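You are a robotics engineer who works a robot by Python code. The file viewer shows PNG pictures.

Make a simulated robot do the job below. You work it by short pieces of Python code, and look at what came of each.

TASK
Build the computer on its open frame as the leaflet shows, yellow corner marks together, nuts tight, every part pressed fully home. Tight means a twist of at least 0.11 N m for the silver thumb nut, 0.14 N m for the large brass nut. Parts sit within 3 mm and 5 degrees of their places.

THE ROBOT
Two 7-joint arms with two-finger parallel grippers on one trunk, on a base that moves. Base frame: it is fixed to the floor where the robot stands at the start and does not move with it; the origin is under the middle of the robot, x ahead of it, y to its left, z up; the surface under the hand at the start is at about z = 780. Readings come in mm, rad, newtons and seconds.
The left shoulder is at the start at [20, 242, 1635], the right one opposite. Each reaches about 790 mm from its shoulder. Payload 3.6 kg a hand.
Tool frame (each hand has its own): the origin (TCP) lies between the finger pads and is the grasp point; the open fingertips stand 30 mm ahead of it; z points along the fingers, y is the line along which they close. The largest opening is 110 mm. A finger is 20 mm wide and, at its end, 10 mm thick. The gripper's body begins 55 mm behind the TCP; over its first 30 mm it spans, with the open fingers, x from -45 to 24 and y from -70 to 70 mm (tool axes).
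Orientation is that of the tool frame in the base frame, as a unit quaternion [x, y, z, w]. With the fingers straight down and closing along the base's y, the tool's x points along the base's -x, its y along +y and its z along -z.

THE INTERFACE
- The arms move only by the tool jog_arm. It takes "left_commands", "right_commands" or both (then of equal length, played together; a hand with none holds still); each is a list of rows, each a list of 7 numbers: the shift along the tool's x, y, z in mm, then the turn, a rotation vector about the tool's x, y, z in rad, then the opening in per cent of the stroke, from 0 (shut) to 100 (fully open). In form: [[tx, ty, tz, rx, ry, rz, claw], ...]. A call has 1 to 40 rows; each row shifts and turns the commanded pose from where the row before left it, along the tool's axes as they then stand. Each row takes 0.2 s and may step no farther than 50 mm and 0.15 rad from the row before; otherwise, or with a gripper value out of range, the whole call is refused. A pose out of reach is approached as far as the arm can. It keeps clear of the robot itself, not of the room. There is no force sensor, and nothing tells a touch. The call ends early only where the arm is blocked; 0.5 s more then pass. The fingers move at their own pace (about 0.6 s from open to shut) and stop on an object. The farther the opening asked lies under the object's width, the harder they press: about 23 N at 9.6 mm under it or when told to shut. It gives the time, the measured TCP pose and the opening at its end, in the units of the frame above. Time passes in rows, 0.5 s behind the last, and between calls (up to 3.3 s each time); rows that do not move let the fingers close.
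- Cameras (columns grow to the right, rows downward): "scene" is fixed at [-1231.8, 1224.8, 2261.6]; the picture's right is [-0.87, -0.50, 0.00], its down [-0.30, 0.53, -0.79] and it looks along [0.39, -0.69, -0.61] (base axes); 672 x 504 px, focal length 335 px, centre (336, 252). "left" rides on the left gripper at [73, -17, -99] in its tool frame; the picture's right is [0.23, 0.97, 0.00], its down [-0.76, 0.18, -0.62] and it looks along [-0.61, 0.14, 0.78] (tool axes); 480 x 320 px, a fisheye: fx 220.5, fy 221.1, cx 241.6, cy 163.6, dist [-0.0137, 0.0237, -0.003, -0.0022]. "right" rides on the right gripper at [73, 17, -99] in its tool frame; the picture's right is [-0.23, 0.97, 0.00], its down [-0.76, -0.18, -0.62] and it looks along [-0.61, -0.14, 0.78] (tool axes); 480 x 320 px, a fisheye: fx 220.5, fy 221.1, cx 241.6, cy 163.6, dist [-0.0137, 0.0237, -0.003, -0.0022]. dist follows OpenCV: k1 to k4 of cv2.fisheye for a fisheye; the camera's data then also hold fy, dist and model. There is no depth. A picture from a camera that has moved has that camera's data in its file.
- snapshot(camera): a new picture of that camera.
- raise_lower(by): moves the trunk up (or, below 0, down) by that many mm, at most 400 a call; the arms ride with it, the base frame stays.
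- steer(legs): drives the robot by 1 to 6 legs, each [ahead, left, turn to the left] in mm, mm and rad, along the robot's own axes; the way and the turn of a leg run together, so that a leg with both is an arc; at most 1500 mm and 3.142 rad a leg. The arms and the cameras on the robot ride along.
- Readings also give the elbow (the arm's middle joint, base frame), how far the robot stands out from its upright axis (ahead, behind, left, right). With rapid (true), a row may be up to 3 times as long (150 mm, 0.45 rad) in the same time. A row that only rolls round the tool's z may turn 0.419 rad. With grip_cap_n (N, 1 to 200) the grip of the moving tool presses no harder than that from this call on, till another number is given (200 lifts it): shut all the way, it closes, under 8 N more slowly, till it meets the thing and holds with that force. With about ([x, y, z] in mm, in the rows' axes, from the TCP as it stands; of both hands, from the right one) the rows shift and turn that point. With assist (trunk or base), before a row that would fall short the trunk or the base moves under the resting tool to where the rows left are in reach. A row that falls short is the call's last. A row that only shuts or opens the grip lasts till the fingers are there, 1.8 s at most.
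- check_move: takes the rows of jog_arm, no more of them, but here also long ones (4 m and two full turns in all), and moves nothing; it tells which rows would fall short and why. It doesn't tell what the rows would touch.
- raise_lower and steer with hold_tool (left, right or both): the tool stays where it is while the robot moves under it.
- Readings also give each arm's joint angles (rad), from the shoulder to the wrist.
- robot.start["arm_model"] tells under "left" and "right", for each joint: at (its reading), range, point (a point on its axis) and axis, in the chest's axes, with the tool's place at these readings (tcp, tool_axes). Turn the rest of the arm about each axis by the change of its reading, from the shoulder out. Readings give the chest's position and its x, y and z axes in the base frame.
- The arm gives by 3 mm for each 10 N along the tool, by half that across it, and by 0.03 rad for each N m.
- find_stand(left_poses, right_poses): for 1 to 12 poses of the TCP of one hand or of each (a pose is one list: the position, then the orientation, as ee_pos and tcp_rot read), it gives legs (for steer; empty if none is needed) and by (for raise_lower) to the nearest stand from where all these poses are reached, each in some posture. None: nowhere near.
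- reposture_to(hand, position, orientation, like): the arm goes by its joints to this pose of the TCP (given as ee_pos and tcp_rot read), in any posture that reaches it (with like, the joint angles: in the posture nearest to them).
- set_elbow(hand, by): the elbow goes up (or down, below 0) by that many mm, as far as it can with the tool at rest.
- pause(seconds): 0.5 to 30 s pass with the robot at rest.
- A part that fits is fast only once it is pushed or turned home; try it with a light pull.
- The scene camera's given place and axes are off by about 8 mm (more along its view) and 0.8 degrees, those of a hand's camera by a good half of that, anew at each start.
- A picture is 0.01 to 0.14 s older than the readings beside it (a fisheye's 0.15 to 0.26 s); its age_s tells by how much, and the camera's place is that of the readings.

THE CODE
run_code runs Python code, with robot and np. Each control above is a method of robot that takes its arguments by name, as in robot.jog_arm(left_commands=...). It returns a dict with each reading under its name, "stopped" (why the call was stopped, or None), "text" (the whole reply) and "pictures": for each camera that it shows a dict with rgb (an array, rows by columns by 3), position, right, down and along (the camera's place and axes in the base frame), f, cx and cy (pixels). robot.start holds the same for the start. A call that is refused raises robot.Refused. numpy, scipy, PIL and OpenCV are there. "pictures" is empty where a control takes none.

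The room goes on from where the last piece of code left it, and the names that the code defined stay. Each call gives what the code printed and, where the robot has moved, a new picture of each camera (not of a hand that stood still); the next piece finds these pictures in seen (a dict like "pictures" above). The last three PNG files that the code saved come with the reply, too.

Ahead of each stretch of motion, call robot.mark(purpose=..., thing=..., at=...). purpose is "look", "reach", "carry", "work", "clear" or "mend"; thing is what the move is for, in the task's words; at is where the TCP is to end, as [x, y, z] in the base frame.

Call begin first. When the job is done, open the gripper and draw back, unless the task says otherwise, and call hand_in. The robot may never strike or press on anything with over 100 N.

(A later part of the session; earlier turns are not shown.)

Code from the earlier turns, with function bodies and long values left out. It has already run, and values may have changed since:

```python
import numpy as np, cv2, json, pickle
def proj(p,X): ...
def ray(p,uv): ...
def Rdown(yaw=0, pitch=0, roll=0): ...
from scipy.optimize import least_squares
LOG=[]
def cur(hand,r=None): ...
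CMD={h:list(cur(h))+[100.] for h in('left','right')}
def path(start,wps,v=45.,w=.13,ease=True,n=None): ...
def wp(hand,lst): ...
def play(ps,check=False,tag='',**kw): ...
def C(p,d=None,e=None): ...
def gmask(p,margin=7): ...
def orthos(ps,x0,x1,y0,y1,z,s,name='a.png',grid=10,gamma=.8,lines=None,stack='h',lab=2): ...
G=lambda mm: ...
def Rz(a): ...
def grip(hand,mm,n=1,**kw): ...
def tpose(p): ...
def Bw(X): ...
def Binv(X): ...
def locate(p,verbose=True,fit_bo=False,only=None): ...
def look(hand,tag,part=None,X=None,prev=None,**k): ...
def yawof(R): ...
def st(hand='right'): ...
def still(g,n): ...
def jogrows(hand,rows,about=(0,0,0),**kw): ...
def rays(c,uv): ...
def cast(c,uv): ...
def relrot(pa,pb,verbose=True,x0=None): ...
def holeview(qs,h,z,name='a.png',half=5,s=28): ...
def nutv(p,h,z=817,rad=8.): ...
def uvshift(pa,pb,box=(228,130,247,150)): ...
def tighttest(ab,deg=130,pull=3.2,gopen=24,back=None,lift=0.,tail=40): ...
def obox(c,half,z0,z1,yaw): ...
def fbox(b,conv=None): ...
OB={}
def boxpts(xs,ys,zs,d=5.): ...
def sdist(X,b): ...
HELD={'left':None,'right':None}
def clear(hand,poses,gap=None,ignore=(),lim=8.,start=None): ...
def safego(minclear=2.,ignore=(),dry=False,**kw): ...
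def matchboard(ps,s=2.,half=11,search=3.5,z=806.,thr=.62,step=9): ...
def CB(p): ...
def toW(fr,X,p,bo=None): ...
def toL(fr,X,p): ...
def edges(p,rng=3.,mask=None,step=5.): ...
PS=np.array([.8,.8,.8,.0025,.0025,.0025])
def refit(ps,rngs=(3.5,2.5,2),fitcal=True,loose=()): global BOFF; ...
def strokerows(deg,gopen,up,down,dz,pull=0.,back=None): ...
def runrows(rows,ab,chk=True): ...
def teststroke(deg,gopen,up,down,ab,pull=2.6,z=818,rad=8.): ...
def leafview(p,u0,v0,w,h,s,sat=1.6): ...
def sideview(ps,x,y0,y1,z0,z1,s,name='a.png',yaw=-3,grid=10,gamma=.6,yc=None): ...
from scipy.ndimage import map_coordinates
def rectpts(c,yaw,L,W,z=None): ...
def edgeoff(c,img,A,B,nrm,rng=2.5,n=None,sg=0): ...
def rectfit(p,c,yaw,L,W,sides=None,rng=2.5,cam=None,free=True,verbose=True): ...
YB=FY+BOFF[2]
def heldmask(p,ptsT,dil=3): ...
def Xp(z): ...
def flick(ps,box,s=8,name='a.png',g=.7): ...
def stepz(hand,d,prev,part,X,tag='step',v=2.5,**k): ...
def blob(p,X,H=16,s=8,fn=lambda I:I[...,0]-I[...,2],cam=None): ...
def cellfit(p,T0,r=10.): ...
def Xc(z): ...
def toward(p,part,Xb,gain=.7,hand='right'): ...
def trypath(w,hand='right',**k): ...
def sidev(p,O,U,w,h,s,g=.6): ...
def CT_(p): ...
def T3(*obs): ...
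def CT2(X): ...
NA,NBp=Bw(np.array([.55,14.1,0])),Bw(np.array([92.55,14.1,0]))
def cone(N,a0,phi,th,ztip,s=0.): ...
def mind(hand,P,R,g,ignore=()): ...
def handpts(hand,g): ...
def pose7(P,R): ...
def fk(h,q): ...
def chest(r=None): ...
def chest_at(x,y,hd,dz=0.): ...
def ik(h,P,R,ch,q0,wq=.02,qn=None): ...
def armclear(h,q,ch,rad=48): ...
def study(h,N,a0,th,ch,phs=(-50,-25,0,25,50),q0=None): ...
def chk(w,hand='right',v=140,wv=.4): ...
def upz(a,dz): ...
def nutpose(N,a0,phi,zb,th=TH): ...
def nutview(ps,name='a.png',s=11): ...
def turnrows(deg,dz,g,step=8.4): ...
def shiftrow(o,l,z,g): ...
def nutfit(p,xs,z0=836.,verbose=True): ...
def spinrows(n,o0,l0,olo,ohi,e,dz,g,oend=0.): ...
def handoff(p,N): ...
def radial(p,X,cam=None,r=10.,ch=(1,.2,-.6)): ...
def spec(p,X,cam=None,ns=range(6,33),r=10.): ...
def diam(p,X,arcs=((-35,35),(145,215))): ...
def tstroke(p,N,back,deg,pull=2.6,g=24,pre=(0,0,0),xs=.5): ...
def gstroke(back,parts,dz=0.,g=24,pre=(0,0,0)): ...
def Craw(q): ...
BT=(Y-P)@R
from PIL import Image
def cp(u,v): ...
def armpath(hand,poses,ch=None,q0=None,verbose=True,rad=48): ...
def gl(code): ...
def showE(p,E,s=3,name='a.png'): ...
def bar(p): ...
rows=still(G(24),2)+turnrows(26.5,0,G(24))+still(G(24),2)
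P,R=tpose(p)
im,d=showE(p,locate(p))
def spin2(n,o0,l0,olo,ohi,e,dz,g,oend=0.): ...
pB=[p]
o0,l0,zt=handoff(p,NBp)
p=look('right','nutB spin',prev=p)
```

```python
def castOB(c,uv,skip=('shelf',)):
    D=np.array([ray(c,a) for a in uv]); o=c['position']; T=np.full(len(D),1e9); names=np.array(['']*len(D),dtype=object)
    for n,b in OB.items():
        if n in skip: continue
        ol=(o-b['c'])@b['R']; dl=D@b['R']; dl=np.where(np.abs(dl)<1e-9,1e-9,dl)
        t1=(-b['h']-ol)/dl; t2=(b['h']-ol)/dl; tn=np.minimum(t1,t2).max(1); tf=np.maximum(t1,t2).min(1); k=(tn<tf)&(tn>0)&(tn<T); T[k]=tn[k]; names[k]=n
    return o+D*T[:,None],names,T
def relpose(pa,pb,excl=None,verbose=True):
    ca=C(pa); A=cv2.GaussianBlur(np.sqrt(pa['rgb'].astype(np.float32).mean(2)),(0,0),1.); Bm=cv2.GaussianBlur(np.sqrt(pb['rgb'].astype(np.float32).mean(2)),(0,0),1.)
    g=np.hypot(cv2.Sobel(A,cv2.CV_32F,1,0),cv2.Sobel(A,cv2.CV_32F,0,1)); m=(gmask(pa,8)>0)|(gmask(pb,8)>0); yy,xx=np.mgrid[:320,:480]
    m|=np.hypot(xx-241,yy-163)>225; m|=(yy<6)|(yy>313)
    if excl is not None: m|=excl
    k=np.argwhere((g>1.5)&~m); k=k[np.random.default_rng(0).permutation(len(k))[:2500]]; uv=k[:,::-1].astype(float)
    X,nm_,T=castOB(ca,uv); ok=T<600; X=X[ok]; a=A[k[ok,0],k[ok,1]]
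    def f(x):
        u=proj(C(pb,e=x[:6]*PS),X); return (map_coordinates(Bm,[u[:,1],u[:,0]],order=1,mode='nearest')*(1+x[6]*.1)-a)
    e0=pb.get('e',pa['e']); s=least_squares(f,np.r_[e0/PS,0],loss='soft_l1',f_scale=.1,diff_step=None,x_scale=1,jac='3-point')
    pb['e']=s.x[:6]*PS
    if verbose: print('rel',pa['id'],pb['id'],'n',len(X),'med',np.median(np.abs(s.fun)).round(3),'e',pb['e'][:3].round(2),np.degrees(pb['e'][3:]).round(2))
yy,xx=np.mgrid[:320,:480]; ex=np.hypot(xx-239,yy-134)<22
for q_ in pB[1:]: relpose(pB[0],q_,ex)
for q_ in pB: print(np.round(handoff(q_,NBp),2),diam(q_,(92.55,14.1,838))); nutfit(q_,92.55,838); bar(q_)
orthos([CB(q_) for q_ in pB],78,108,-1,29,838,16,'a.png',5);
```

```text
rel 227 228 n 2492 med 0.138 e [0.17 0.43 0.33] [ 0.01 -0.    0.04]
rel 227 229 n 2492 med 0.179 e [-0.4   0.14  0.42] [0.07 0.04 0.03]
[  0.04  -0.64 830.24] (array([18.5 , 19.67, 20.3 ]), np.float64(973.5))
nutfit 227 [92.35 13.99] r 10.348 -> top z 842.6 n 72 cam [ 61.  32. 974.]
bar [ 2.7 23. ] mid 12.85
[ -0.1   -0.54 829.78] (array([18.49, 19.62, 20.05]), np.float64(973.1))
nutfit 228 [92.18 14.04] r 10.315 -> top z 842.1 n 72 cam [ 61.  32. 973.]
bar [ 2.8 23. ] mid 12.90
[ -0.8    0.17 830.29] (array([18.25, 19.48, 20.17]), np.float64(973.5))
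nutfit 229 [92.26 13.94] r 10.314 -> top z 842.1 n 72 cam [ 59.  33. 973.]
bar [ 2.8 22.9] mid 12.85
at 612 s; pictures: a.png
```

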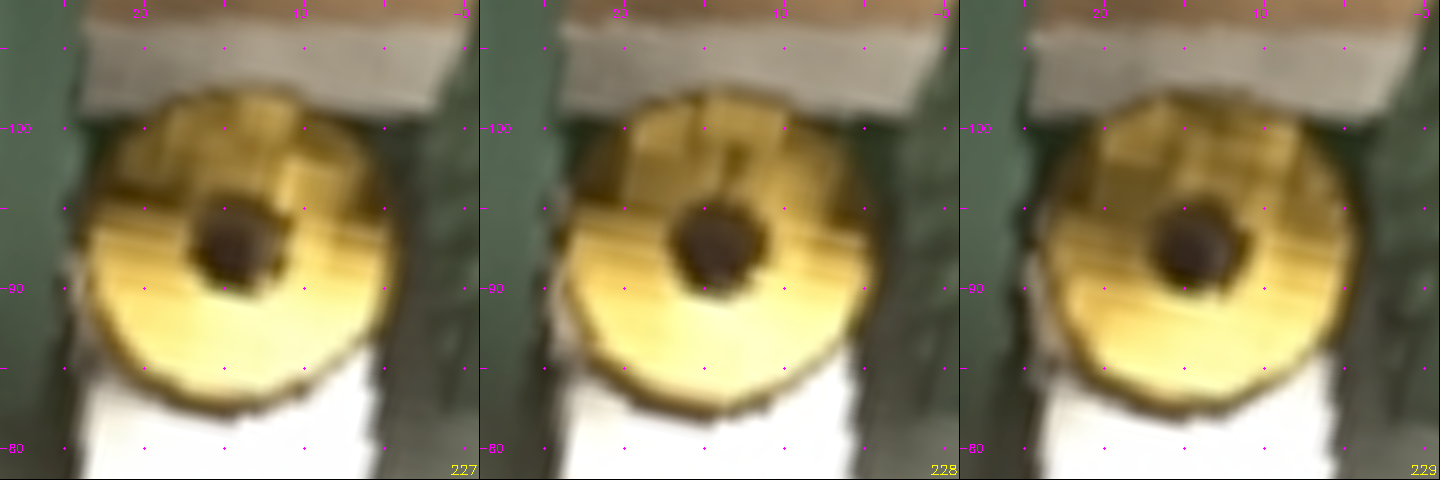

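```python
L=[q_ for q_ in LOG[194:215] if q_['gap']>22]
for q_ in L:
    print(q_['id'],q_['tag'],q_['gap'],round(yawof(tpose(q_)[1])),np.round(handoff(q_,NA),1),diam(q_,(.55,14.1,838)),end=' '); nutfit(q_,.55,838)
ims=[orthos([CB(q_)],-14,16,-1,29,838,10,None,5) for q_ in L]
while len(ims)%5: ims.append(0*ims[0])
Image.fromarray(np.vstack([np.hstack(ims[i:i+5]) for i in range(0,len(ims),5)])).save('a.png')
```

```text
200 brassA sq 23.9 173 [ -0.3  -1.8 831.6] (array([19.  , 19.35, 19.33]), np.float64(978.2)) nutfit 200 [ 0.63 14.42] r 10.672 -> top z 846.8 n 72 cam [  6.  -3. 978.]
201 brassA spin 23.8 174 [  0.3   1.1 830.2] (array([19.09, 19.3 , 19.35]), np.float64(976.8)) nutfit 201 [ 0.39 14.08] r 10.625 -> top z 846.2 n 72 cam [  5.  -6. 977.]
202 brassA spin2 24.0 173 [  0.4   1.1 830.7] (array([18.79, 19.15, 19.22]), np.float64(977.3)) nutfit 202 [ 0.61 13.82] r 10.577 -> top z 845.6 n 72 cam [  5.  -6. 977.]
206 brassA spin3 23.9 173 [  0.7  -0.2 829.1] (array([18.52, 19.04, 19.06]), np.float64(975.7)) nutfit 206 [ 0.54 13.93] r 10.524 -> top z 844.9 n 72 cam [  4.  -5. 976.]
207 brassA spin4 23.7 173 [ -0.1  -0.9 829.2] (array([18.36, 18.94, 18.95]), np.float64(975.8)) nutfit 207 [ 0.81 13.94] r 10.335 -> top z 842.5 n 72 cam [  5.  -4. 976.]
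208 brassA spin5 23.9 173 [ -0.4   1.1 828.4] (array([18.  , 18.69, 18.82]), np.float64(974.9)) nutfit 208 [ 0.58 13.82] r 10.010 -> top z 838.1 n 72 cam [  5.  -6. 975.]
209 brassA spin6 23.9 173 [ -0.2   1.1 827.1] (array([17.82, 18.68, 18.82]), np.float64(973.7)) nutfit 209 [ 0.63 13.78] r 9.968 -> top z 837.6 n 72 cam [  5.  -6. 974.]
214 brassA done 27.9 168 [  6.   -1.5 876.9] (array([18.86, 19.31, 19.54]), np.float64(1023.4)) nutfit 214 [ 0.15 13.92] r 10.178 -> top z 841.2 n 72 cam [  -3.   -4. 1023.]
at 612 s; pictures: a.png
```

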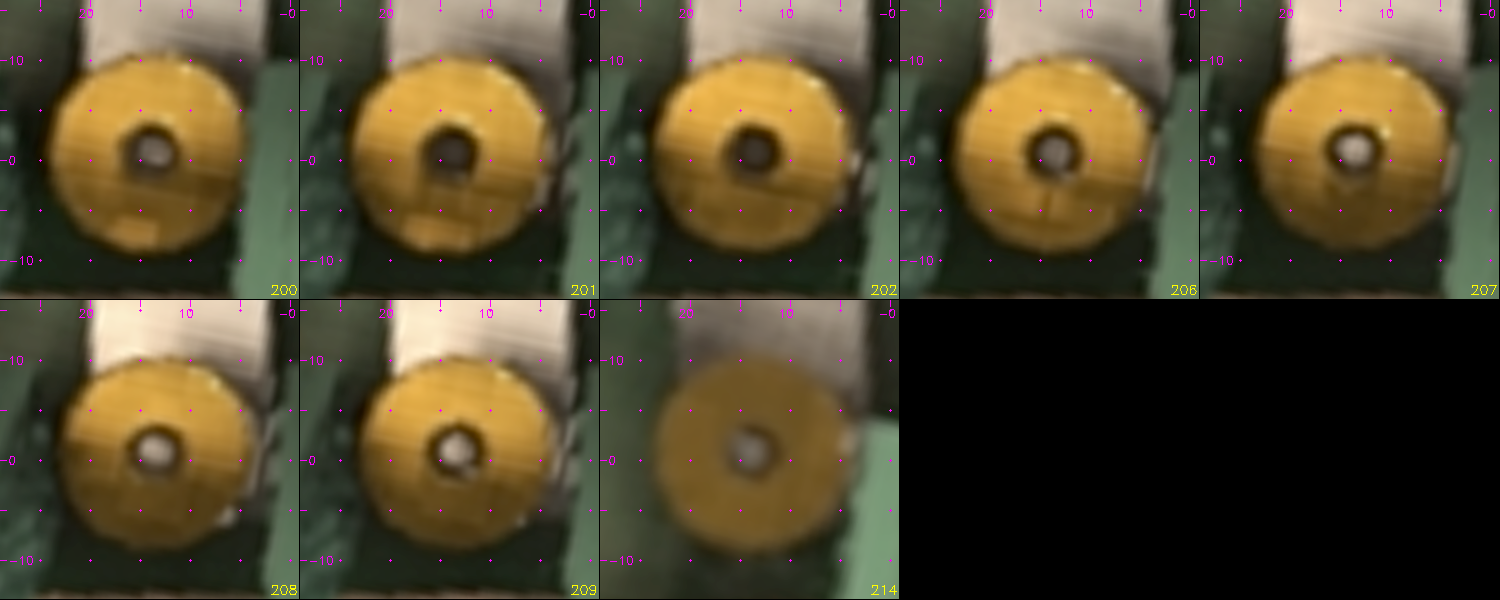

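```python
def nutedges(p,X=(92.55,14.1,838)):
    c=CB(p); out=[]; I=p['rgb'].astype(float)
    for (a0,a1),f in(((-28,28),I[...,2]),((150,205),I[...,2]),((-180,180),-I[...,0])):
        ts=np.radians(np.arange(a0,a1+.1,2.)); n=np.c_[np.cos(ts),np.sin(ts),0*ts]
        if a0==-180:
            d=np.arange(1.5,5,.02); uv=proj(c,np.array(X,float)+n[:,None]*d[None,:,None]); pr=map_coordinates(-f,[uv[...,1],uv[...,0]],order=3); g=np.gradient(pr,axis=1); g=np.clip(g-.5*g.max(1,keepdims=True),0,None); r=(g*d).sum(1)/g.sum(1)
            x=np.linalg.lstsq(np.c_[n[:,:2],np.ones(len(n))],r,rcond=None)[0]; out+=list(x); continue
        d=np.arange(8.5,12.5,.02); uv=proj(c,np.array(X,float)+n[:,None]*d[None,:,None]); pr=map_coordinates(f,[uv[...,1],uv[...,0]],order=3).mean(0)
        g=np.gradient(pr); g=np.clip(g-.5*g.max(),0,None); out.append((g*d).sum()/g.sum())
    print(p['id'],'far %.2f near %.2f hole dx %.2f dy %.2f r %.2f'%tuple(out),c['position'].round(1))
for q_ in pB: nutedges(q_)
```

```text
227 far 10.34 near 10.80 hole dx 0.23 dy -0.13 r 3.24 [ 60.7  31.8 973.5]
228 far 10.22 near 11.04 hole dx -0.07 dy 0.02 r 3.12 [ 60.6  32.  973.1]
229 far 10.09 near 11.01 hole dx -0.04 dy -0.08 r 3.14 [ 59.3  32.6 973.5]
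at 612 s; pictures: none, as the robot has not moved
```

```python
p0,p1=tstroke(p,NBp,27,54,pull=4.0,g=24,pre=(.6,0,0))
print(p0['id'],p1['id'],np.round(cur('right')[0],1),p0['tcp'],p1['tcp'])
```

```text
before [  0.46  -0.26 828.93] after [ -1.13  -1.27 830.92] rose 1.99 c-true z -1.8 0.2 yaw lag -0.13 -> -0.68 gap 18.9 17.8
right [674.7 294.1 859.1] yaw -33.5 c-m [-0.3  0.6  1.1] [-0.36  0.43 -0.27] gap 17.8 q7 2.145 bow -0.1545 None
230 231 [674.7 294.1 859.1] [677.  301.1 857.9] [674.7 294.1 859.1]
at 617 s; pictures: scene, right, a.png
```

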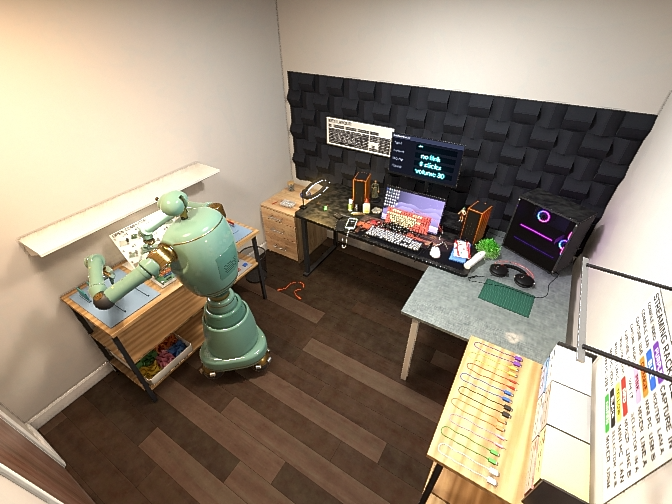

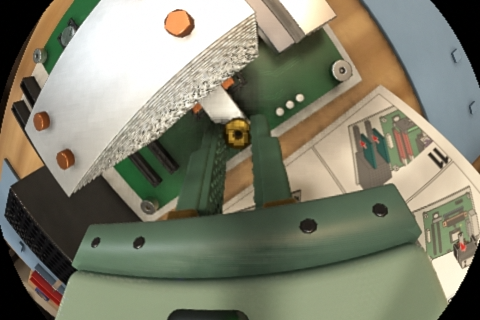

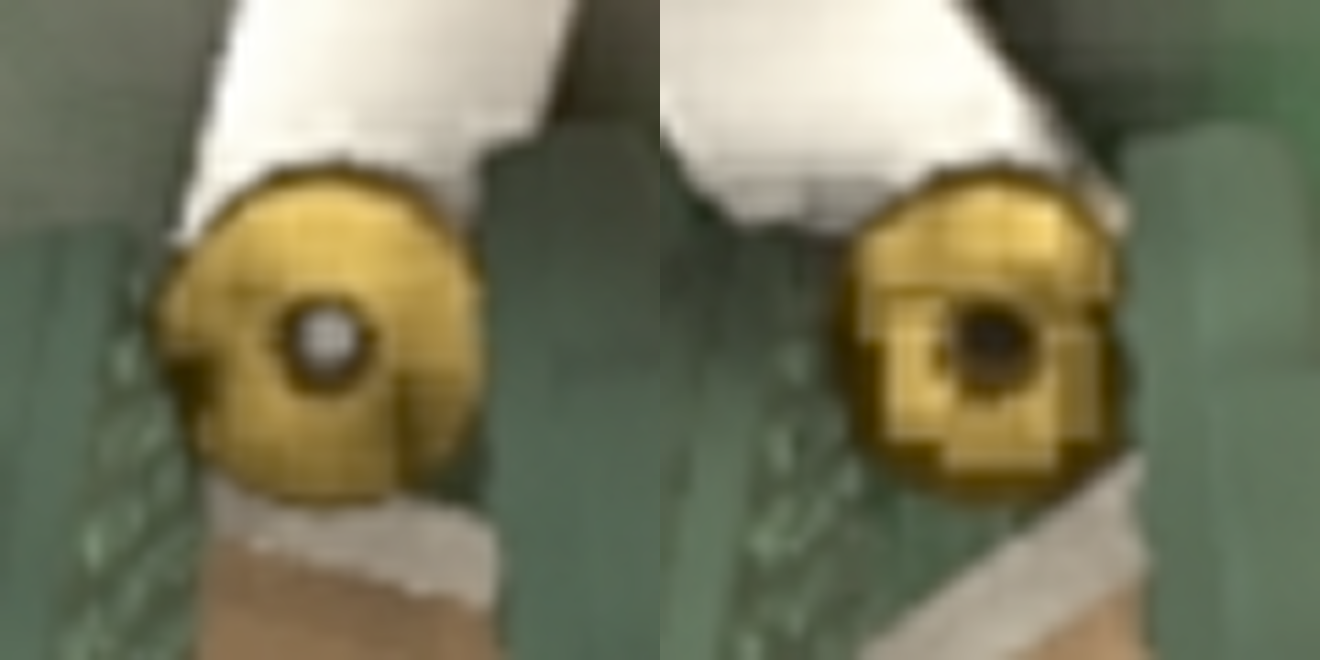

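```python
for i in(224,225,230,226,231): nutedges(LOG[i]); print('   ',np.round(handoff(LOG[i],NBp),2),diam(LOG[i],(92.55,14.1,838))[0],LOG[i]['gap'])
for i in(203,204,205,210,211,212,213): q_=LOG[i]; print(i,q_['tag'],q_['gap'],np.round(handoff(q_,NA),2),(q_['cmd'][0]-tpose(q_)[0]).round(1),round(yawof(tpose(q_)[1])))
I=[orthos([CB(LOG[i]) for i in ids],76,110,-3,31,838,14,None,5) for ids in((225,230),(226,231))]
Image.fromarray(np.vstack(I)).save('a.png')
```

```text
224 far 11.81 near 10.17 hole dx 1.35 dy -0.69 r 3.05 [ 54.9  16.  980.9]
    [ -0.31  -0.36 837.87] [18.17 19.56 19.78] 17.6
225 far 10.35 near 10.96 hole dx -0.08 dy 0.13 r 3.25 [ 54.7  16.4 976.4]
    [ -0.12   0.27 833.39] [18.43 18.86 19.21] 17.6
230 far 9.79 near 11.14 hole dx -0.32 dy -0.35 r 3.08 [ 56.   16.1 972.1]
    [  0.46  -0.26 828.93] [18.19 18.71 18.97] 18.9
226 far 9.09 near 11.89 hole dx -1.30 dy -0.41 r 3.04 [ 70.1  43.7 976.6]
    [ -1.41  -0.82 833.17] [21.87 18.9  19.2 ] 17.6
231 far 8.75 near 12.20 hole dx -1.43 dy -0.57 r 2.88 [ 70.   44.5 974. ]
    [ -1.13  -1.27 830.92] [21.19 19.17 19.36] 17.8
203 tt0 18.2 [  0.05   0.33 829.51] [-3.1  2.  -3.9] -158
204 tt1 17.8 [ -0.01  -0.33 830.74] [-3.3  1.5 -2.6] 145
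205 tt settled 17.8 [  0.02  -0.3  830.7 ] [-3.3  1.5 -2.6] 145
210 tt0 17.8 [ -0.3    0.01 829.98] [-3.2  2.3 -3.6] -158
211 tt1 18.9 [ -1.12  -0.29 831.71] [-4.2  2.4 -2.2] 145
212 brassA end 18.9 [ -0.41  -0.34 829.99] [-3.9  2.3 -3.7] 145
213 brassA end2 19.1 [ -0.69  -0.2  829.28] [-3.9  2.8 -3. ] 147
at 617 s; pictures: a.png
```

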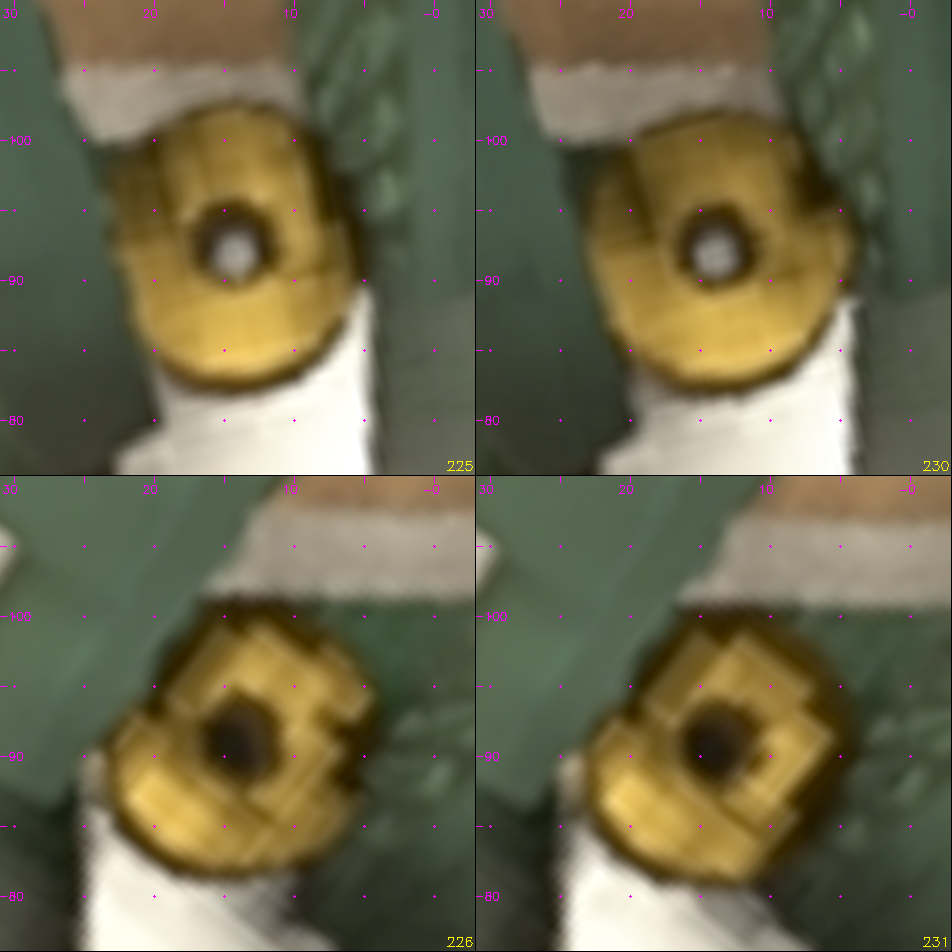

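```python
gstroke(56,[14,14,14,14],dz=-3.3)
```

```text
gaps [18.6, 17.8, 17.8, 17.8, 18.6]
right [673.7 294.7 859.6] yaw -33.2 c-m [ 0.7 -0.  -2.7] [-0.46 -0.13 -0.63] gap 18.6 q7 2.133 bow -0.1524 None
at 624 s; pictures: scene
```

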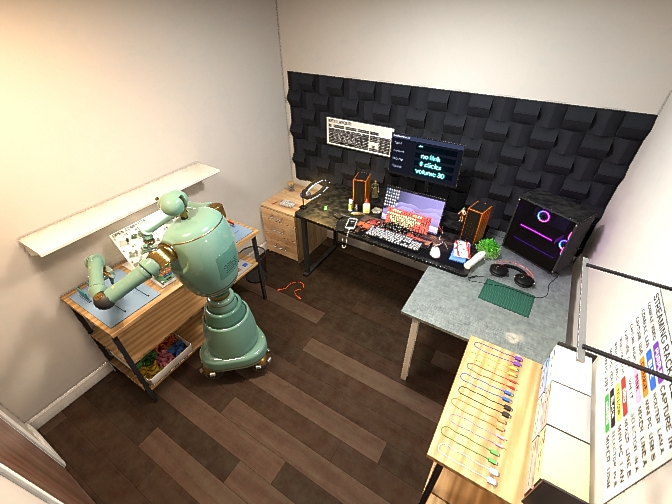

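```python
gstroke(56,[11.2]*5,dz=0)
p=look('right','nutB str',prev=LOG[231]); nutedges(p); print(np.round(handoff(p,NBp),2),diam(p,(92.55,14.1,838))[0],(CMD['right'][0]-tpose(p)[0]).round(1),yawof(CMD['right'][1])-yawof(tpose(p)[1]))
nutview([LOG[226],LOG[231],p],s=8)
```

```text
gaps [18.0, 18.6, 19.0, 18.8, 18.0, 18.5]
right [674.5 294.6 860.4] yaw -33.1 c-m [-0.1  0.1 -3.5] [-0.51  0.14 -0.75] gap 18.5 q7 2.133 bow -0.1531 None
loc 232 n 93 med 0.19 e [-0.17  0.38 -0.12] [0.1  0.03 0.24] sd [0.17 0.15 0.16]
232 far 10.58 near 10.37 hole dx -0.04 dy -0.15 r 3.14 [ 70.9  44.5 973.8]
[ -0.71   0.07 830.5 ] [18.01 18.49 18.73] [-0.1  0.4 -2.6] -1.180645320953495
at 632 s; pictures: scene, a.png
```

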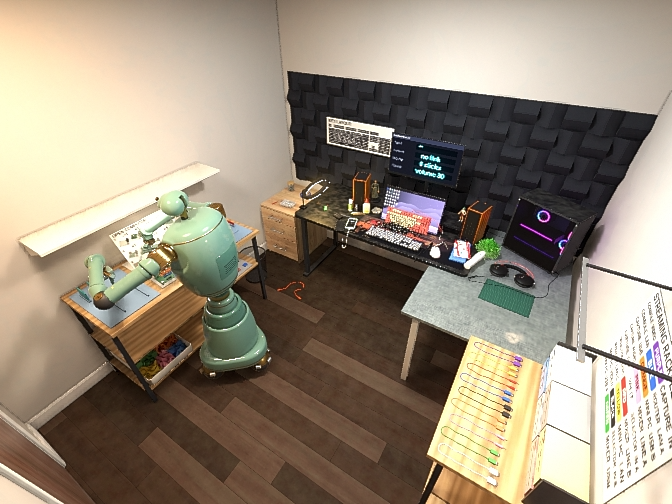

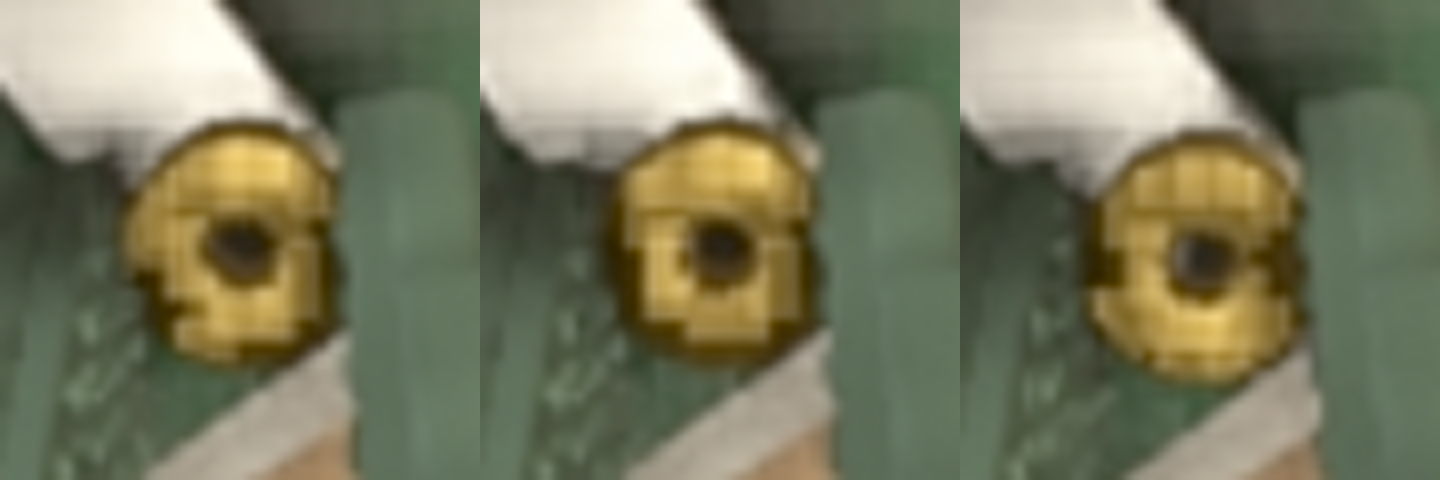

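```python
OB['nutB']=dict(c=Bw(np.array([92.55,14.1,830.])),h=np.array([10,10,8.]),R=Rz(YB)); HELD['right']=None
Pc,Rc0,_=CMD['right']; Rv=Rdown(YB+15,-15); Pv=Bw(np.array([108,-72,872.]))
w=[(Pc,Rc0,G(30)),(Pc+[3,0,20],Rdown(YB-15,-17),G(30)),(Pv,Rv,G(24))]
robot.mark(purpose='clear',thing='large brass nut',at=[float(a) for a in Pv])
grip('right',30,2)
ok=safego(right=w[1:],v=30,w=.13,minclear=3,ignore=('stud_b','nutB','cbar'),hold=3); st()
if ok:
    p=look('right','nutB side'); cb=CB(p); print(cb['position'].round(1))
    Image.fromarray(p['rgb']).resize((1440,960),Image.LANCZOS).save('b.png')
    orthos([cb],72,112,-6,34,835,18,'a.png',5);
```

```text
right clearance <8: none of 9 rows
every row is in reach
right [673.3 209.1 873. ] yaw 8.8 c-m [ 0.2  2.5 -1. ] [-0.47  0.22 -0.18] gap 23.5 q7 1.555 bow -0.1532 None
loc 233 n 191 med 0.14 e [0.27 0.36 0.33] [-0.02 -0.07 -0.02] sd [0.15 0.12 0.17]
[ 59.8 -68.3 985.7]
at 636 s; pictures: scene, right, b.png, a.png
```

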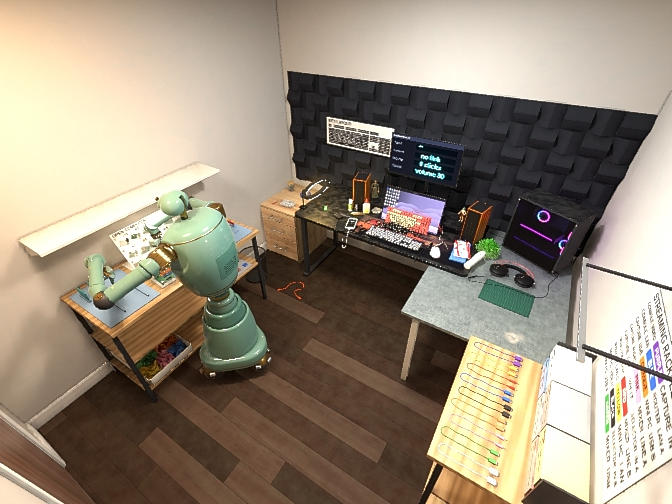

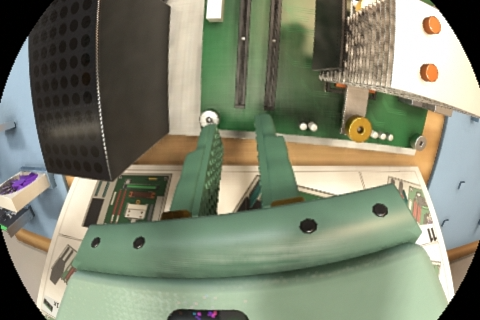

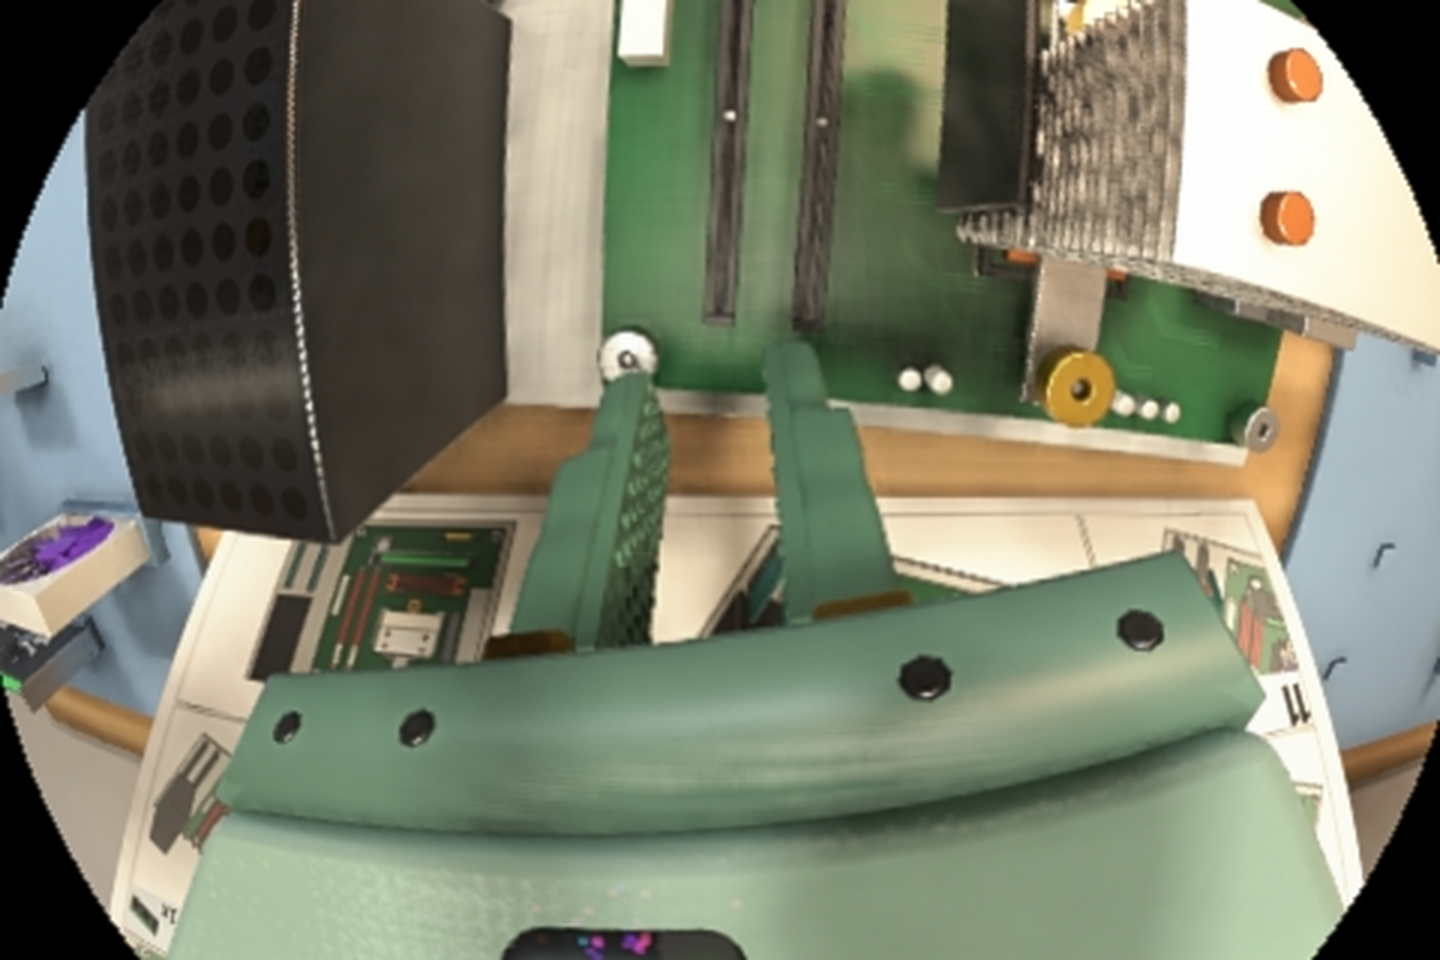

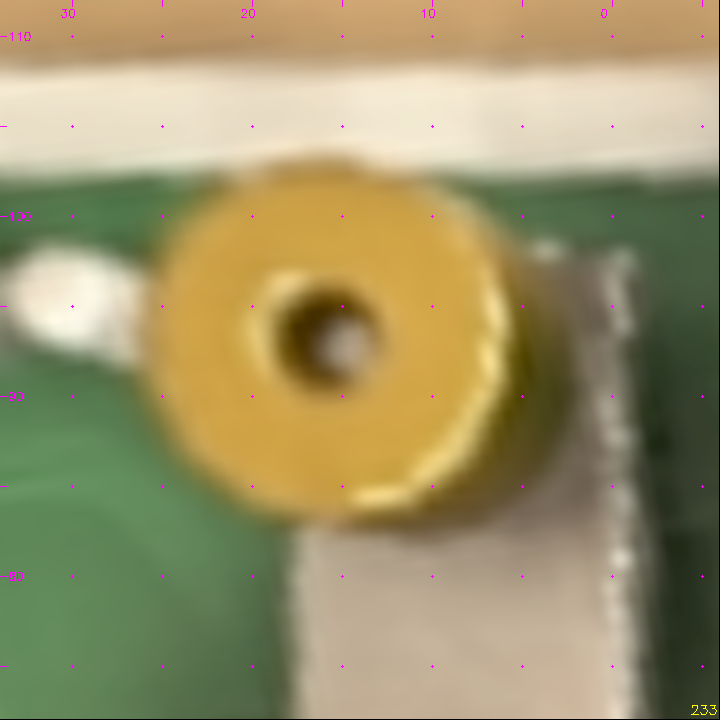

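```python
print([(q_['id'],q_['tag'],CB(q_)['position'].round().tolist()) for q_ in LOG[183:200]+[LOG[214],LOG[220]] if q_['cam']=='right'])
locate(LOG[220])
ids=[191,192,193,214,220,222,227,233]
ims=[orthos([CB(LOG[i])],15,80,-40,66,927,3.4,None,10) for i in ids]
Image.fromarray(np.vstack([np.hstack(ims[:4]),np.hstack(ims[4:])])).save('a.png')
ims=[orthos([CB(LOG[i])],-20,115,-15,45,823,3,None,10) for i in ids]
Image.fromarray(np.hstack(ims)).save('b.png')
```

```text
[(183, 'obs', [28.0, -257.0, 1039.0]), (187, 'obs', [28.0, -257.0, 1040.0]), (190, 'obs', [28.0, -257.0, 1040.0]), (191, 'brassA hover', [-34.0, -630.0, 978.0]), (192, 'brassA low', [-40.0, -630.0, 941.0]), (193, 'brassA grip', [-38.0, -631.0, 941.0]), (194, 'brassA over', [15.0, -4.0, 998.0]), (195, 'step', [14.0, -1.0, 993.0]), (196, 'step', [13.0, -1.0, 984.0]), (197, 'step', [13.0, -1.0, 980.0]), (198, 'step', [12.0, -2.0, 980.0]), (199, 'brassA t1', [-5.0, -4.0, 979.0]), (214, 'brassA done', [-3.0, -4.0, 1023.0]), (220, 'blocked', [120.0, -182.0, 1074.0])]
loc 220 n 338 med 0.17 e [ 0.37 -0.78 -0.6 ] [ 0.26 -0.13 -0.03] sd [0.31 0.16 0.41]
at 636 s; pictures: a.png, b.png
```

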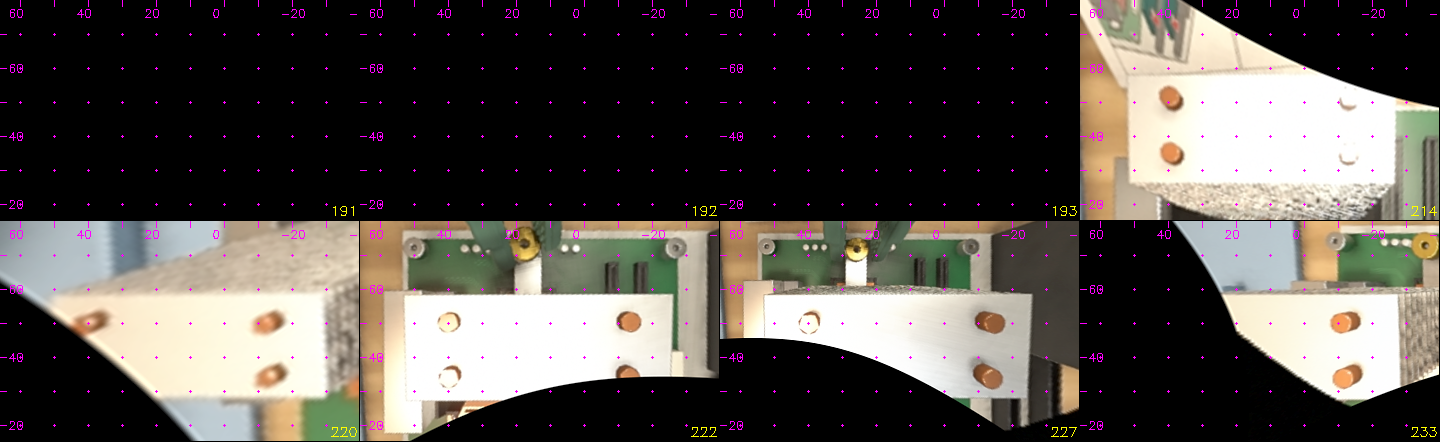

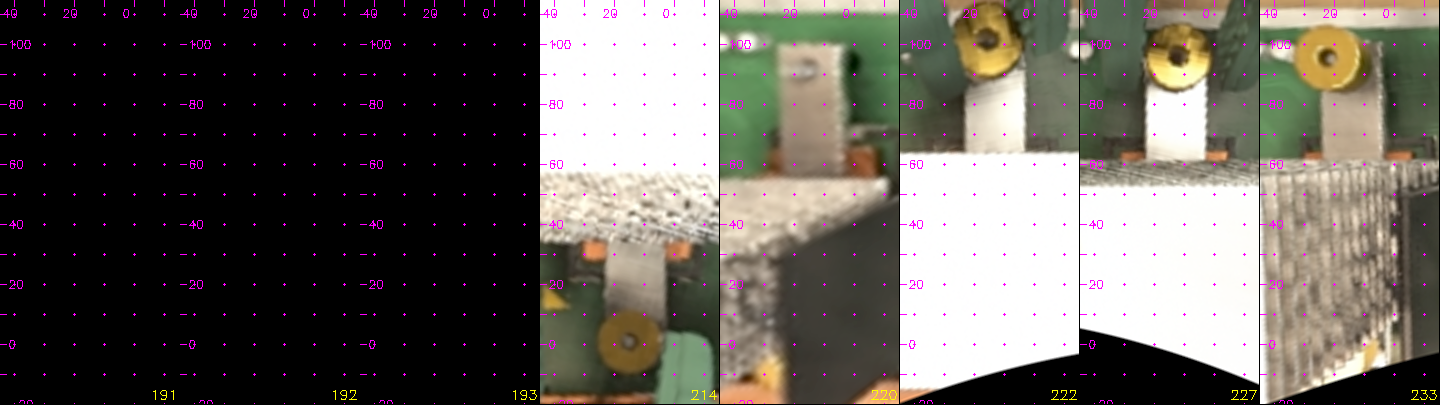

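```python
print([(q_['id'],q_['tag'],q_['cam'],CB(q_)['position'].round().tolist()) for q_ in LOG[172:191]])
ids=[194,199,200,202,206,207,208,209,214,222]
ims=[orthos([CB(LOG[i])],15,80,-40,66,925.5,3.4,None,10) for i in ids]+[None]*2; ims[-1]=ims[-2]=0*ims[0]
Image.fromarray(np.vstack([np.hstack(ims[i:i+4]) for i in(0,4,8)])).save('a.png')
```

```text
[(172, 'step', 'right', [-48.0, -44.0, 942.0]), (173, 'step', 'right', [-48.0, -44.0, 942.0]), (174, 'sink done', 'right', [-49.0, -44.0, 990.0]), (175, 'cooler look', 'left', [-123.0, 317.0, 1001.0]), (176, 'cooler hover', 'left', [72.0, 223.0, 1027.0]), (177, 'cooler low', 'left', [101.0, 226.0, 978.0]), (178, 'cooler grip', 'left', [101.0, 226.0, 978.0]), (179, 'cooler lift', 'left', [94.0, 226.0, 1018.0]), (180, 'cooler over', 'left', [-45.0, -6.0, 1032.0]), (181, 'obs', 'right', [27.0, -257.0, 1040.0]), (182, 'step', 'left', [-45.0, -4.0, 1024.0]), (183, 'obs', 'right', [28.0, -257.0, 1039.0]), (184, 'step', 'left', [-45.0, -3.0, 1016.0]), (185, 'step', 'left', [-45.0, -3.0, 1007.0]), (186, 'step', 'left', [-45.0, -3.0, 1006.0]), (187, 'obs', 'right', [28.0, -257.0, 1040.0]), (188, 'step', 'left', [-45.0, -4.0, 1006.0]), (189, 'step', 'left', [-45.0, -3.0, 1006.0]), (190, 'obs', 'right', [28.0, -257.0, 1040.0])]
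at 636 s; pictures: a.png
```

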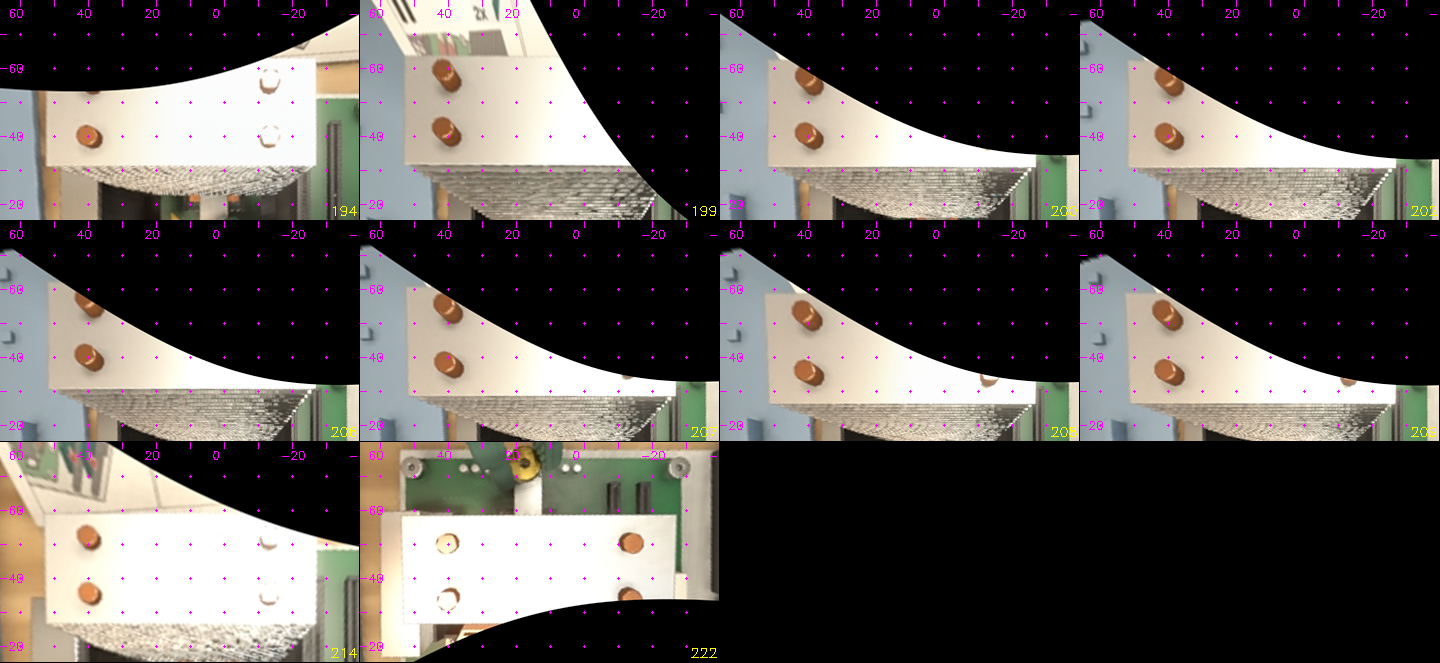

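```python
AY=YB+180
for r_ in study('left',NA,AY,17,chest(),(-30,-15,0,15,30)): print(r_)
for ph in(-30,0,30):
    P_,R_=cone(NA,AY,ph,17,829); print(ph,P_.round(1),mind('left',P_,R_,24,('stud_a','nutA','cbar')), mind('right',P_,R_,24,('stud_a','nutA','cbar')))
for k in('fins','pipes','railL','railR','cbar'): print(k,Binv(OB[k]['c']).round(1),OB[k]['h'])
```

```text
(-30, np.float64(0.0), np.float64(0.0), array([ 0.9 ,  0.31, -1.19,  2.  ,  1.37, -2.04, -1.89]), ((46, 'fins'), array([413., 603., 960.])))
(-15, np.float64(0.0), np.float64(0.0), array([ 0.89,  0.27, -1.21,  2.  ,  1.35, -2.15, -1.56]), ((49, 'fins'), array([415., 591., 956.])))
(0, np.float64(0.0), np.float64(0.0), array([ 0.89,  0.22, -1.23,  1.99,  1.37, -2.28, -1.21]), ((51, 'fins'), array([418., 577., 954.])))
(15, np.float64(0.0), np.float64(0.0), array([ 0.89,  0.17, -1.24,  1.95,  1.43, -2.42, -0.86]), ((49, 'fins'), array([422., 561., 953.])))
(30, np.float64(0.0), np.float64(0.0), array([ 0.9 ,  0.12, -1.25,  1.9 ,  1.53, -2.58, -0.49]), ((45, 'fins'), array([428., 546., 954.])))
-30 [569.2 314.5 858. ] (0.4, 'finger', 'ssd1') (0.4, 'finger', 'ssd1')
0 [567.6 310.2 858. ] (3.5, 'finger', 'railR') (3.5, 'finger', 'railR')
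30 [568.2 305.7 858. ] (0.4, 'finger', 'ssd1') (0.4, 'finger', 'ssd1')
fins [ 47.   13.5 885.4] [16.  40.5 40.4]
pipes [ 46.7  14.7 927.3] [12. 30.  2.]
railL [ 34.5  55.2 856. ] [28.5   7.25 26.  ]
railR [ 34.5 -26.5 856. ] [28.5  7.  26. ]
cbar [ 46.7  14.7 820.8] [54.  10.   1.5]
at 636 s; pictures: none, as the robot has not moved
```

```python
for k in('fins','pipes'): OB[k]['h']=OB[k]['h']+[2.2,0,0]; OB[k]['c']=OB[k]['c']-2.2*Rz(YB)[:,0]
offL=(LOG[180]['cmd'][0]-tpose(LOG[180])[0]); print('left cmd-true',offL.round(1))
Ph,Rh=cone(NA,AY+26,0,17,852); Ph=Ph+offL
Ph,Rh=cone(NA,AY,22,17,852); Ph=Ph+offL
w=[(np.array([570,520,960.]),Rdown(75,0),G(40)),(np.array([545,400,945.]),Rdown(150,-12),G(28)),(Ph+[-12,12,30],Rh,G(25)),(Ph,Rh,G(25))]
pp=path(CMD['left'],wp('left',w),45,.149); o=armpath('left',pp); clear('left',pp,lim=20); chk(w,'left',45,.149)
# distance between the two hands
Pr,Rr=cur('right'); HR=np.vstack(list(handpts('right',24).values()))@Rr.T+Pr
from scipy.spatial import cKDTree
def handgap(P,R,other='right'):
    Po,Ro=CMD[other][:2]; T=cKDTree(np.vstack(list(handpts(other,30).values()))@Ro.T+Po); me='left' if other=='right' else 'right'
    return T.query(np.vstack(list(handpts(me,30).values()))@R.T+P)[0].min().round()
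print([handgap(a[0],a[1]) for a in pp[-6:]],[handgap(*cone(NA,AY,ph,17,830)) for ph in(-28,0,28)])
```

```text
left cmd-true [ 0.7  1.7 -0.3]
(0, 100, 'shelf', np.float64(0.0), [310.0, 779.0, 1078.0], [1.0, 1.05, -0.82, 1.97, 1.84, -1.97, 1.23])
(3, 94, 'shelf', np.float64(0.0), [334.0, 765.0, 1066.0], [1.03, 0.95, -0.84, 2.03, 1.94, -2.19, 1.86])
(6, 88, 'shelf', np.float64(0.0), [360.0, 747.0, 1055.0], [1.06, 0.85, -0.86, 2.05, 2.09, -2.4, 2.5])
(9, 83, 'shelf', np.float64(0.0), [385.0, 744.0, 1085.0], [1.25, 0.83, -1.1, 2.06, 2.15, -2.28, 2.96])
(12, 92, 'shelf', np.float64(0.0), [418.0, 701.0, 1302.0], [2.29, 0.62, -2.37, 2.11, 2.07, -1.09, 2.96])
(15, 86, 'shelf', np.float64(4.0), [433.0, 659.0, 1333.0], [2.37, 0.45, -2.53, 2.07, 2.36, -0.77, 2.96])
(18, 91, 'shelf', np.float64(8.0), [443.0, 656.0, 1321.0], [2.32, 0.43, -2.53, 2.05, 2.61, -0.61, 2.96])
(21, 112, 'shelf', np.float64(11.3), [459.0, 650.0, 1299.0], [2.23, 0.4, -2.53, 2.07, 2.82, -0.31, 2.96])
(24, 122, 'fins', np.float64(12.7), [507.0, 575.0, 1255.0], [2.05, 0.13, -2.53, 2.41, 2.82, 1.33, 2.49])
(26, 92, 'fins', np.float64(12.7), [519.0, 550.0, 1224.0], [1.95, 0.05, -2.53, 2.27, 2.82, 1.3, 2.64])
arm min (10, 82, 'shelf')
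left clearance <20: {('finger', 'railL'): (8.2, 26), ('finger', 'fins'): (7.8, 26), ('finger', 'railR'): (3.2, 26), ('finger', 'stud_a'): (19.2, 26), ('finger', 'cpipe'): (19.6, 26), ('finger', 'nutA'): (13.4, 26), ('body', 'fins'): (17.5, 26)} of 27 rows
left hand would fall short: row 14, 15, 16, 17, 18, 19, 20, 21, 22, 23, 24, 25, 26 (row 14: joint 3, 7 at its end (1 is at the shoulder); short by 12.0 mm and 0.122 rad; another posture of the arm reaches the last pose; with assist the robot looks for a place from which the rows are in reach)
[np.float64(74.0), np.float64(59.0), np.float64(45.0), np.float64(32.0), np.float64(22.0), np.float64(7.0)] [np.float64(9.0), np.float64(17.0), np.float64(5.0)]
at 636 s; pictures: scene
```

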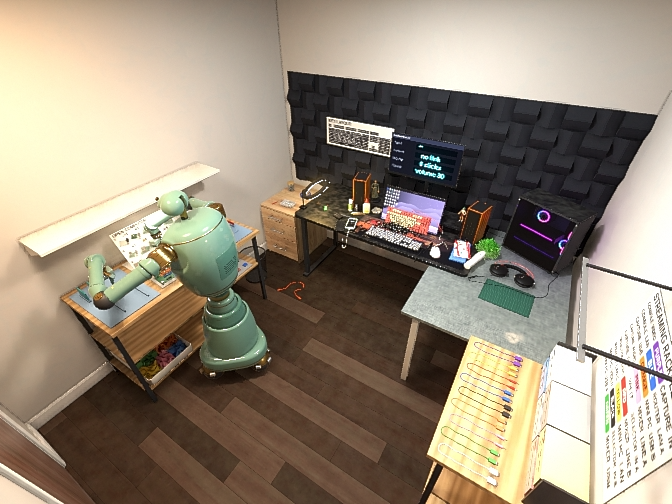

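```python
Prv=Bw(np.array([116,-104,888.])); Rrv=Rdown(YB+10,-15)
wr=[(Prv,Rrv,G(24))]
Ph,Rh=cone(NA,AY,0,17,850); Ph=Ph+offL
w=[(np.array([570,520,960.]),Rdown(-80,0),G(40)),(np.array([545,400,945.]),Rdown(-160,-12),G(28)),(Ph+[-14,10,35],Rh,G(25)),(Ph,Rh,G(25))]
pp=path(CMD['left'],wp('left',w),45,.149); o=armpath('left',pp); clear('left',pp,lim=20); chk(w,'left',45,.149)
pr_=path(CMD['right'],wp('right',wr),20,.1); clear('right',pr_,lim=25); armpath('right',pr_,verbose=False)
sv=list(CMD['right']); CMD['right']=[Prv,Rrv,G(24)]
print([handgap(a[0],a[1]) for a in pp[-6:]],[handgap(*cone(NA,AY,ph,17,830)) for ph in(-28,0,28)]); CMD['right']=sv
```

```text
(0, 100, 'shelf', np.float64(0.0), [309.0, 780.0, 1079.0], [1.0, 1.05, -0.82, 1.97, 1.84, -1.96, 1.1])
(3, 94, 'shelf', np.float64(0.0), [328.0, 769.0, 1069.0], [1.03, 0.98, -0.83, 2.01, 1.95, -2.11, 0.89])
(6, 88, 'shelf', np.float64(0.0), [353.0, 753.0, 1059.0], [1.06, 0.88, -0.85, 2.04, 2.08, -2.29, 0.73])
(9, 83, 'shelf', np.float64(0.0), [380.0, 730.0, 1049.0], [1.08, 0.76, -0.88, 2.06, 2.24, -2.51, 0.63])
(12, 92, 'shelf', np.float64(0.0), [402.0, 706.0, 1037.0], [1.09, 0.66, -0.92, 2.11, 2.33, -2.69, 0.49])
(15, 110, 'shelf', np.float64(0.0), [418.0, 681.0, 1026.0], [1.09, 0.56, -0.98, 2.16, 2.35, -2.82, 0.3])
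(18, 130, 'shelf', np.float64(0.0), [432.0, 659.0, 1021.0], [1.1, 0.48, -1.07, 2.21, 2.27, -2.82, -0.01])
(21, 123, 'fins', np.float64(0.0), [442.0, 630.0, 1008.0], [1.09, 0.38, -1.15, 2.21, 2.07, -2.73, -0.41])
(24, 99, 'fins', np.float64(0.0), [447.0, 593.0, 991.0], [1.05, 0.26, -1.24, 2.13, 1.69, -2.46, -0.94])
(25, 62, 'fins', np.float64(0.0), [440.0, 587.0, 981.0], [1.01, 0.24, -1.28, 2.02, 1.49, -2.28, -1.12])
arm min (25, 62, 'fins')
left clearance <20: {('finger', 'railL'): (2.0, 25), ('finger', 'railR'): (4.3, 25), ('finger', 'stud_a'): (16.8, 25), ('finger', 'fins'): (16.1, 25), ('finger', 'nutA'): (11.1, 25)} of 26 rows
every row is in reach
right clearance <25: {('body', 'fins'): (22.9, 0), ('finger', 'psu'): (7.9, 3)} of 4 rows
arm min (3, 27, 'shelf')
[np.float64(124.0), np.float64(106.0), np.float64(87.0), np.float64(67.0), np.float64(51.0), np.float64(36.0)] [np.float64(38.0), np.float64(39.0), np.float64(31.0)]
at 636 s; pictures: scene
```

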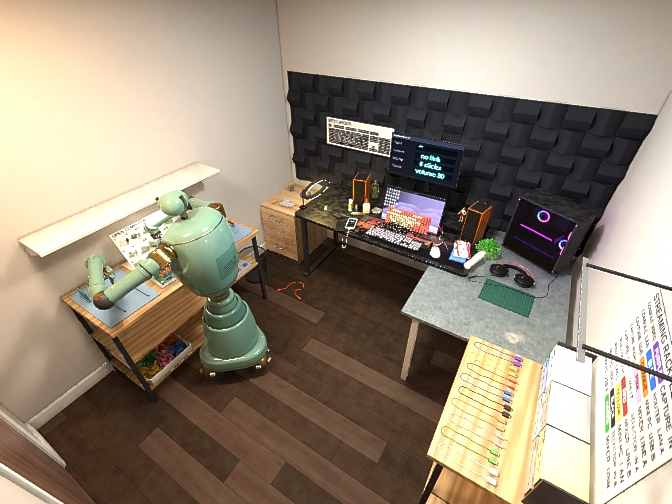

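```python
Prv=Bw(np.array([119,-100,888.])); wr=[(Prv,Rrv,G(24))]
Ph=cone(NA,AY,0,17,852)[0]+[-1.5,0.5,0]; w[-1]=(Ph,Rh,G(25)); w[-2]=(Ph+[-16,8,35],Rh,G(25))
robot.mark(purpose='mend',thing='large brass nut',at=[float(a) for a in Ph])
prr=path(CMD['right'],wp('right',wr),12,.05); pll=path(CMD['left'],wp('left',w),45,.149)
clear('left',pll); clear('right',prr)
pll+= [pll[-1]]*3
play({'left':pll,'right':prr}); st('left'); st('right')
pA=look('left','nutA again'); print(np.round(handoff(pA,NA),2),(CMD['left'][0]-tpose(pA)[0]).round(1))
pO=look('right','obs')
Image.fromarray(np.vstack([pA['rgb'],pO['rgb']])).resize((960,1280),Image.LANCZOS).save('a.png')
```

```text
left clearance <8: {('finger', 'railL'): (4.5, 25), ('finger', 'railR'): (4.6, 25)} of 26 rows
right clearance <8: none of 5 rows
left [564.4 311.9 879.1] yaw 173.1 c-m [ 1.7 -1.2  1.9] [-0.22 -0.18  0.36] gap 24.6 q7 -1.119 bow -0.1527 None
right [681.7 180.  890.9] yaw 4.0 c-m [-0.5  2.5 -2.9] [-0.51  0.15 -0.31] gap 23.5 q7 1.593 bow -0.1527 None
loc 234 n 104 med 0.13 e [-1.06 -0.45  0.21] [ 0.1   0.02 -0.08] sd [0.2  0.21 0.19]
[  4.51  -1.14 851.02] [ 2.7 -1.1  0.9]
loc 235 n 213 med 0.18 e [-0.01  0.3   0.06] [-0.02 -0.08 -0.  ] sd [0.15 0.16 0.19]
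at 642 s; pictures: scene, right, left, a.png
```

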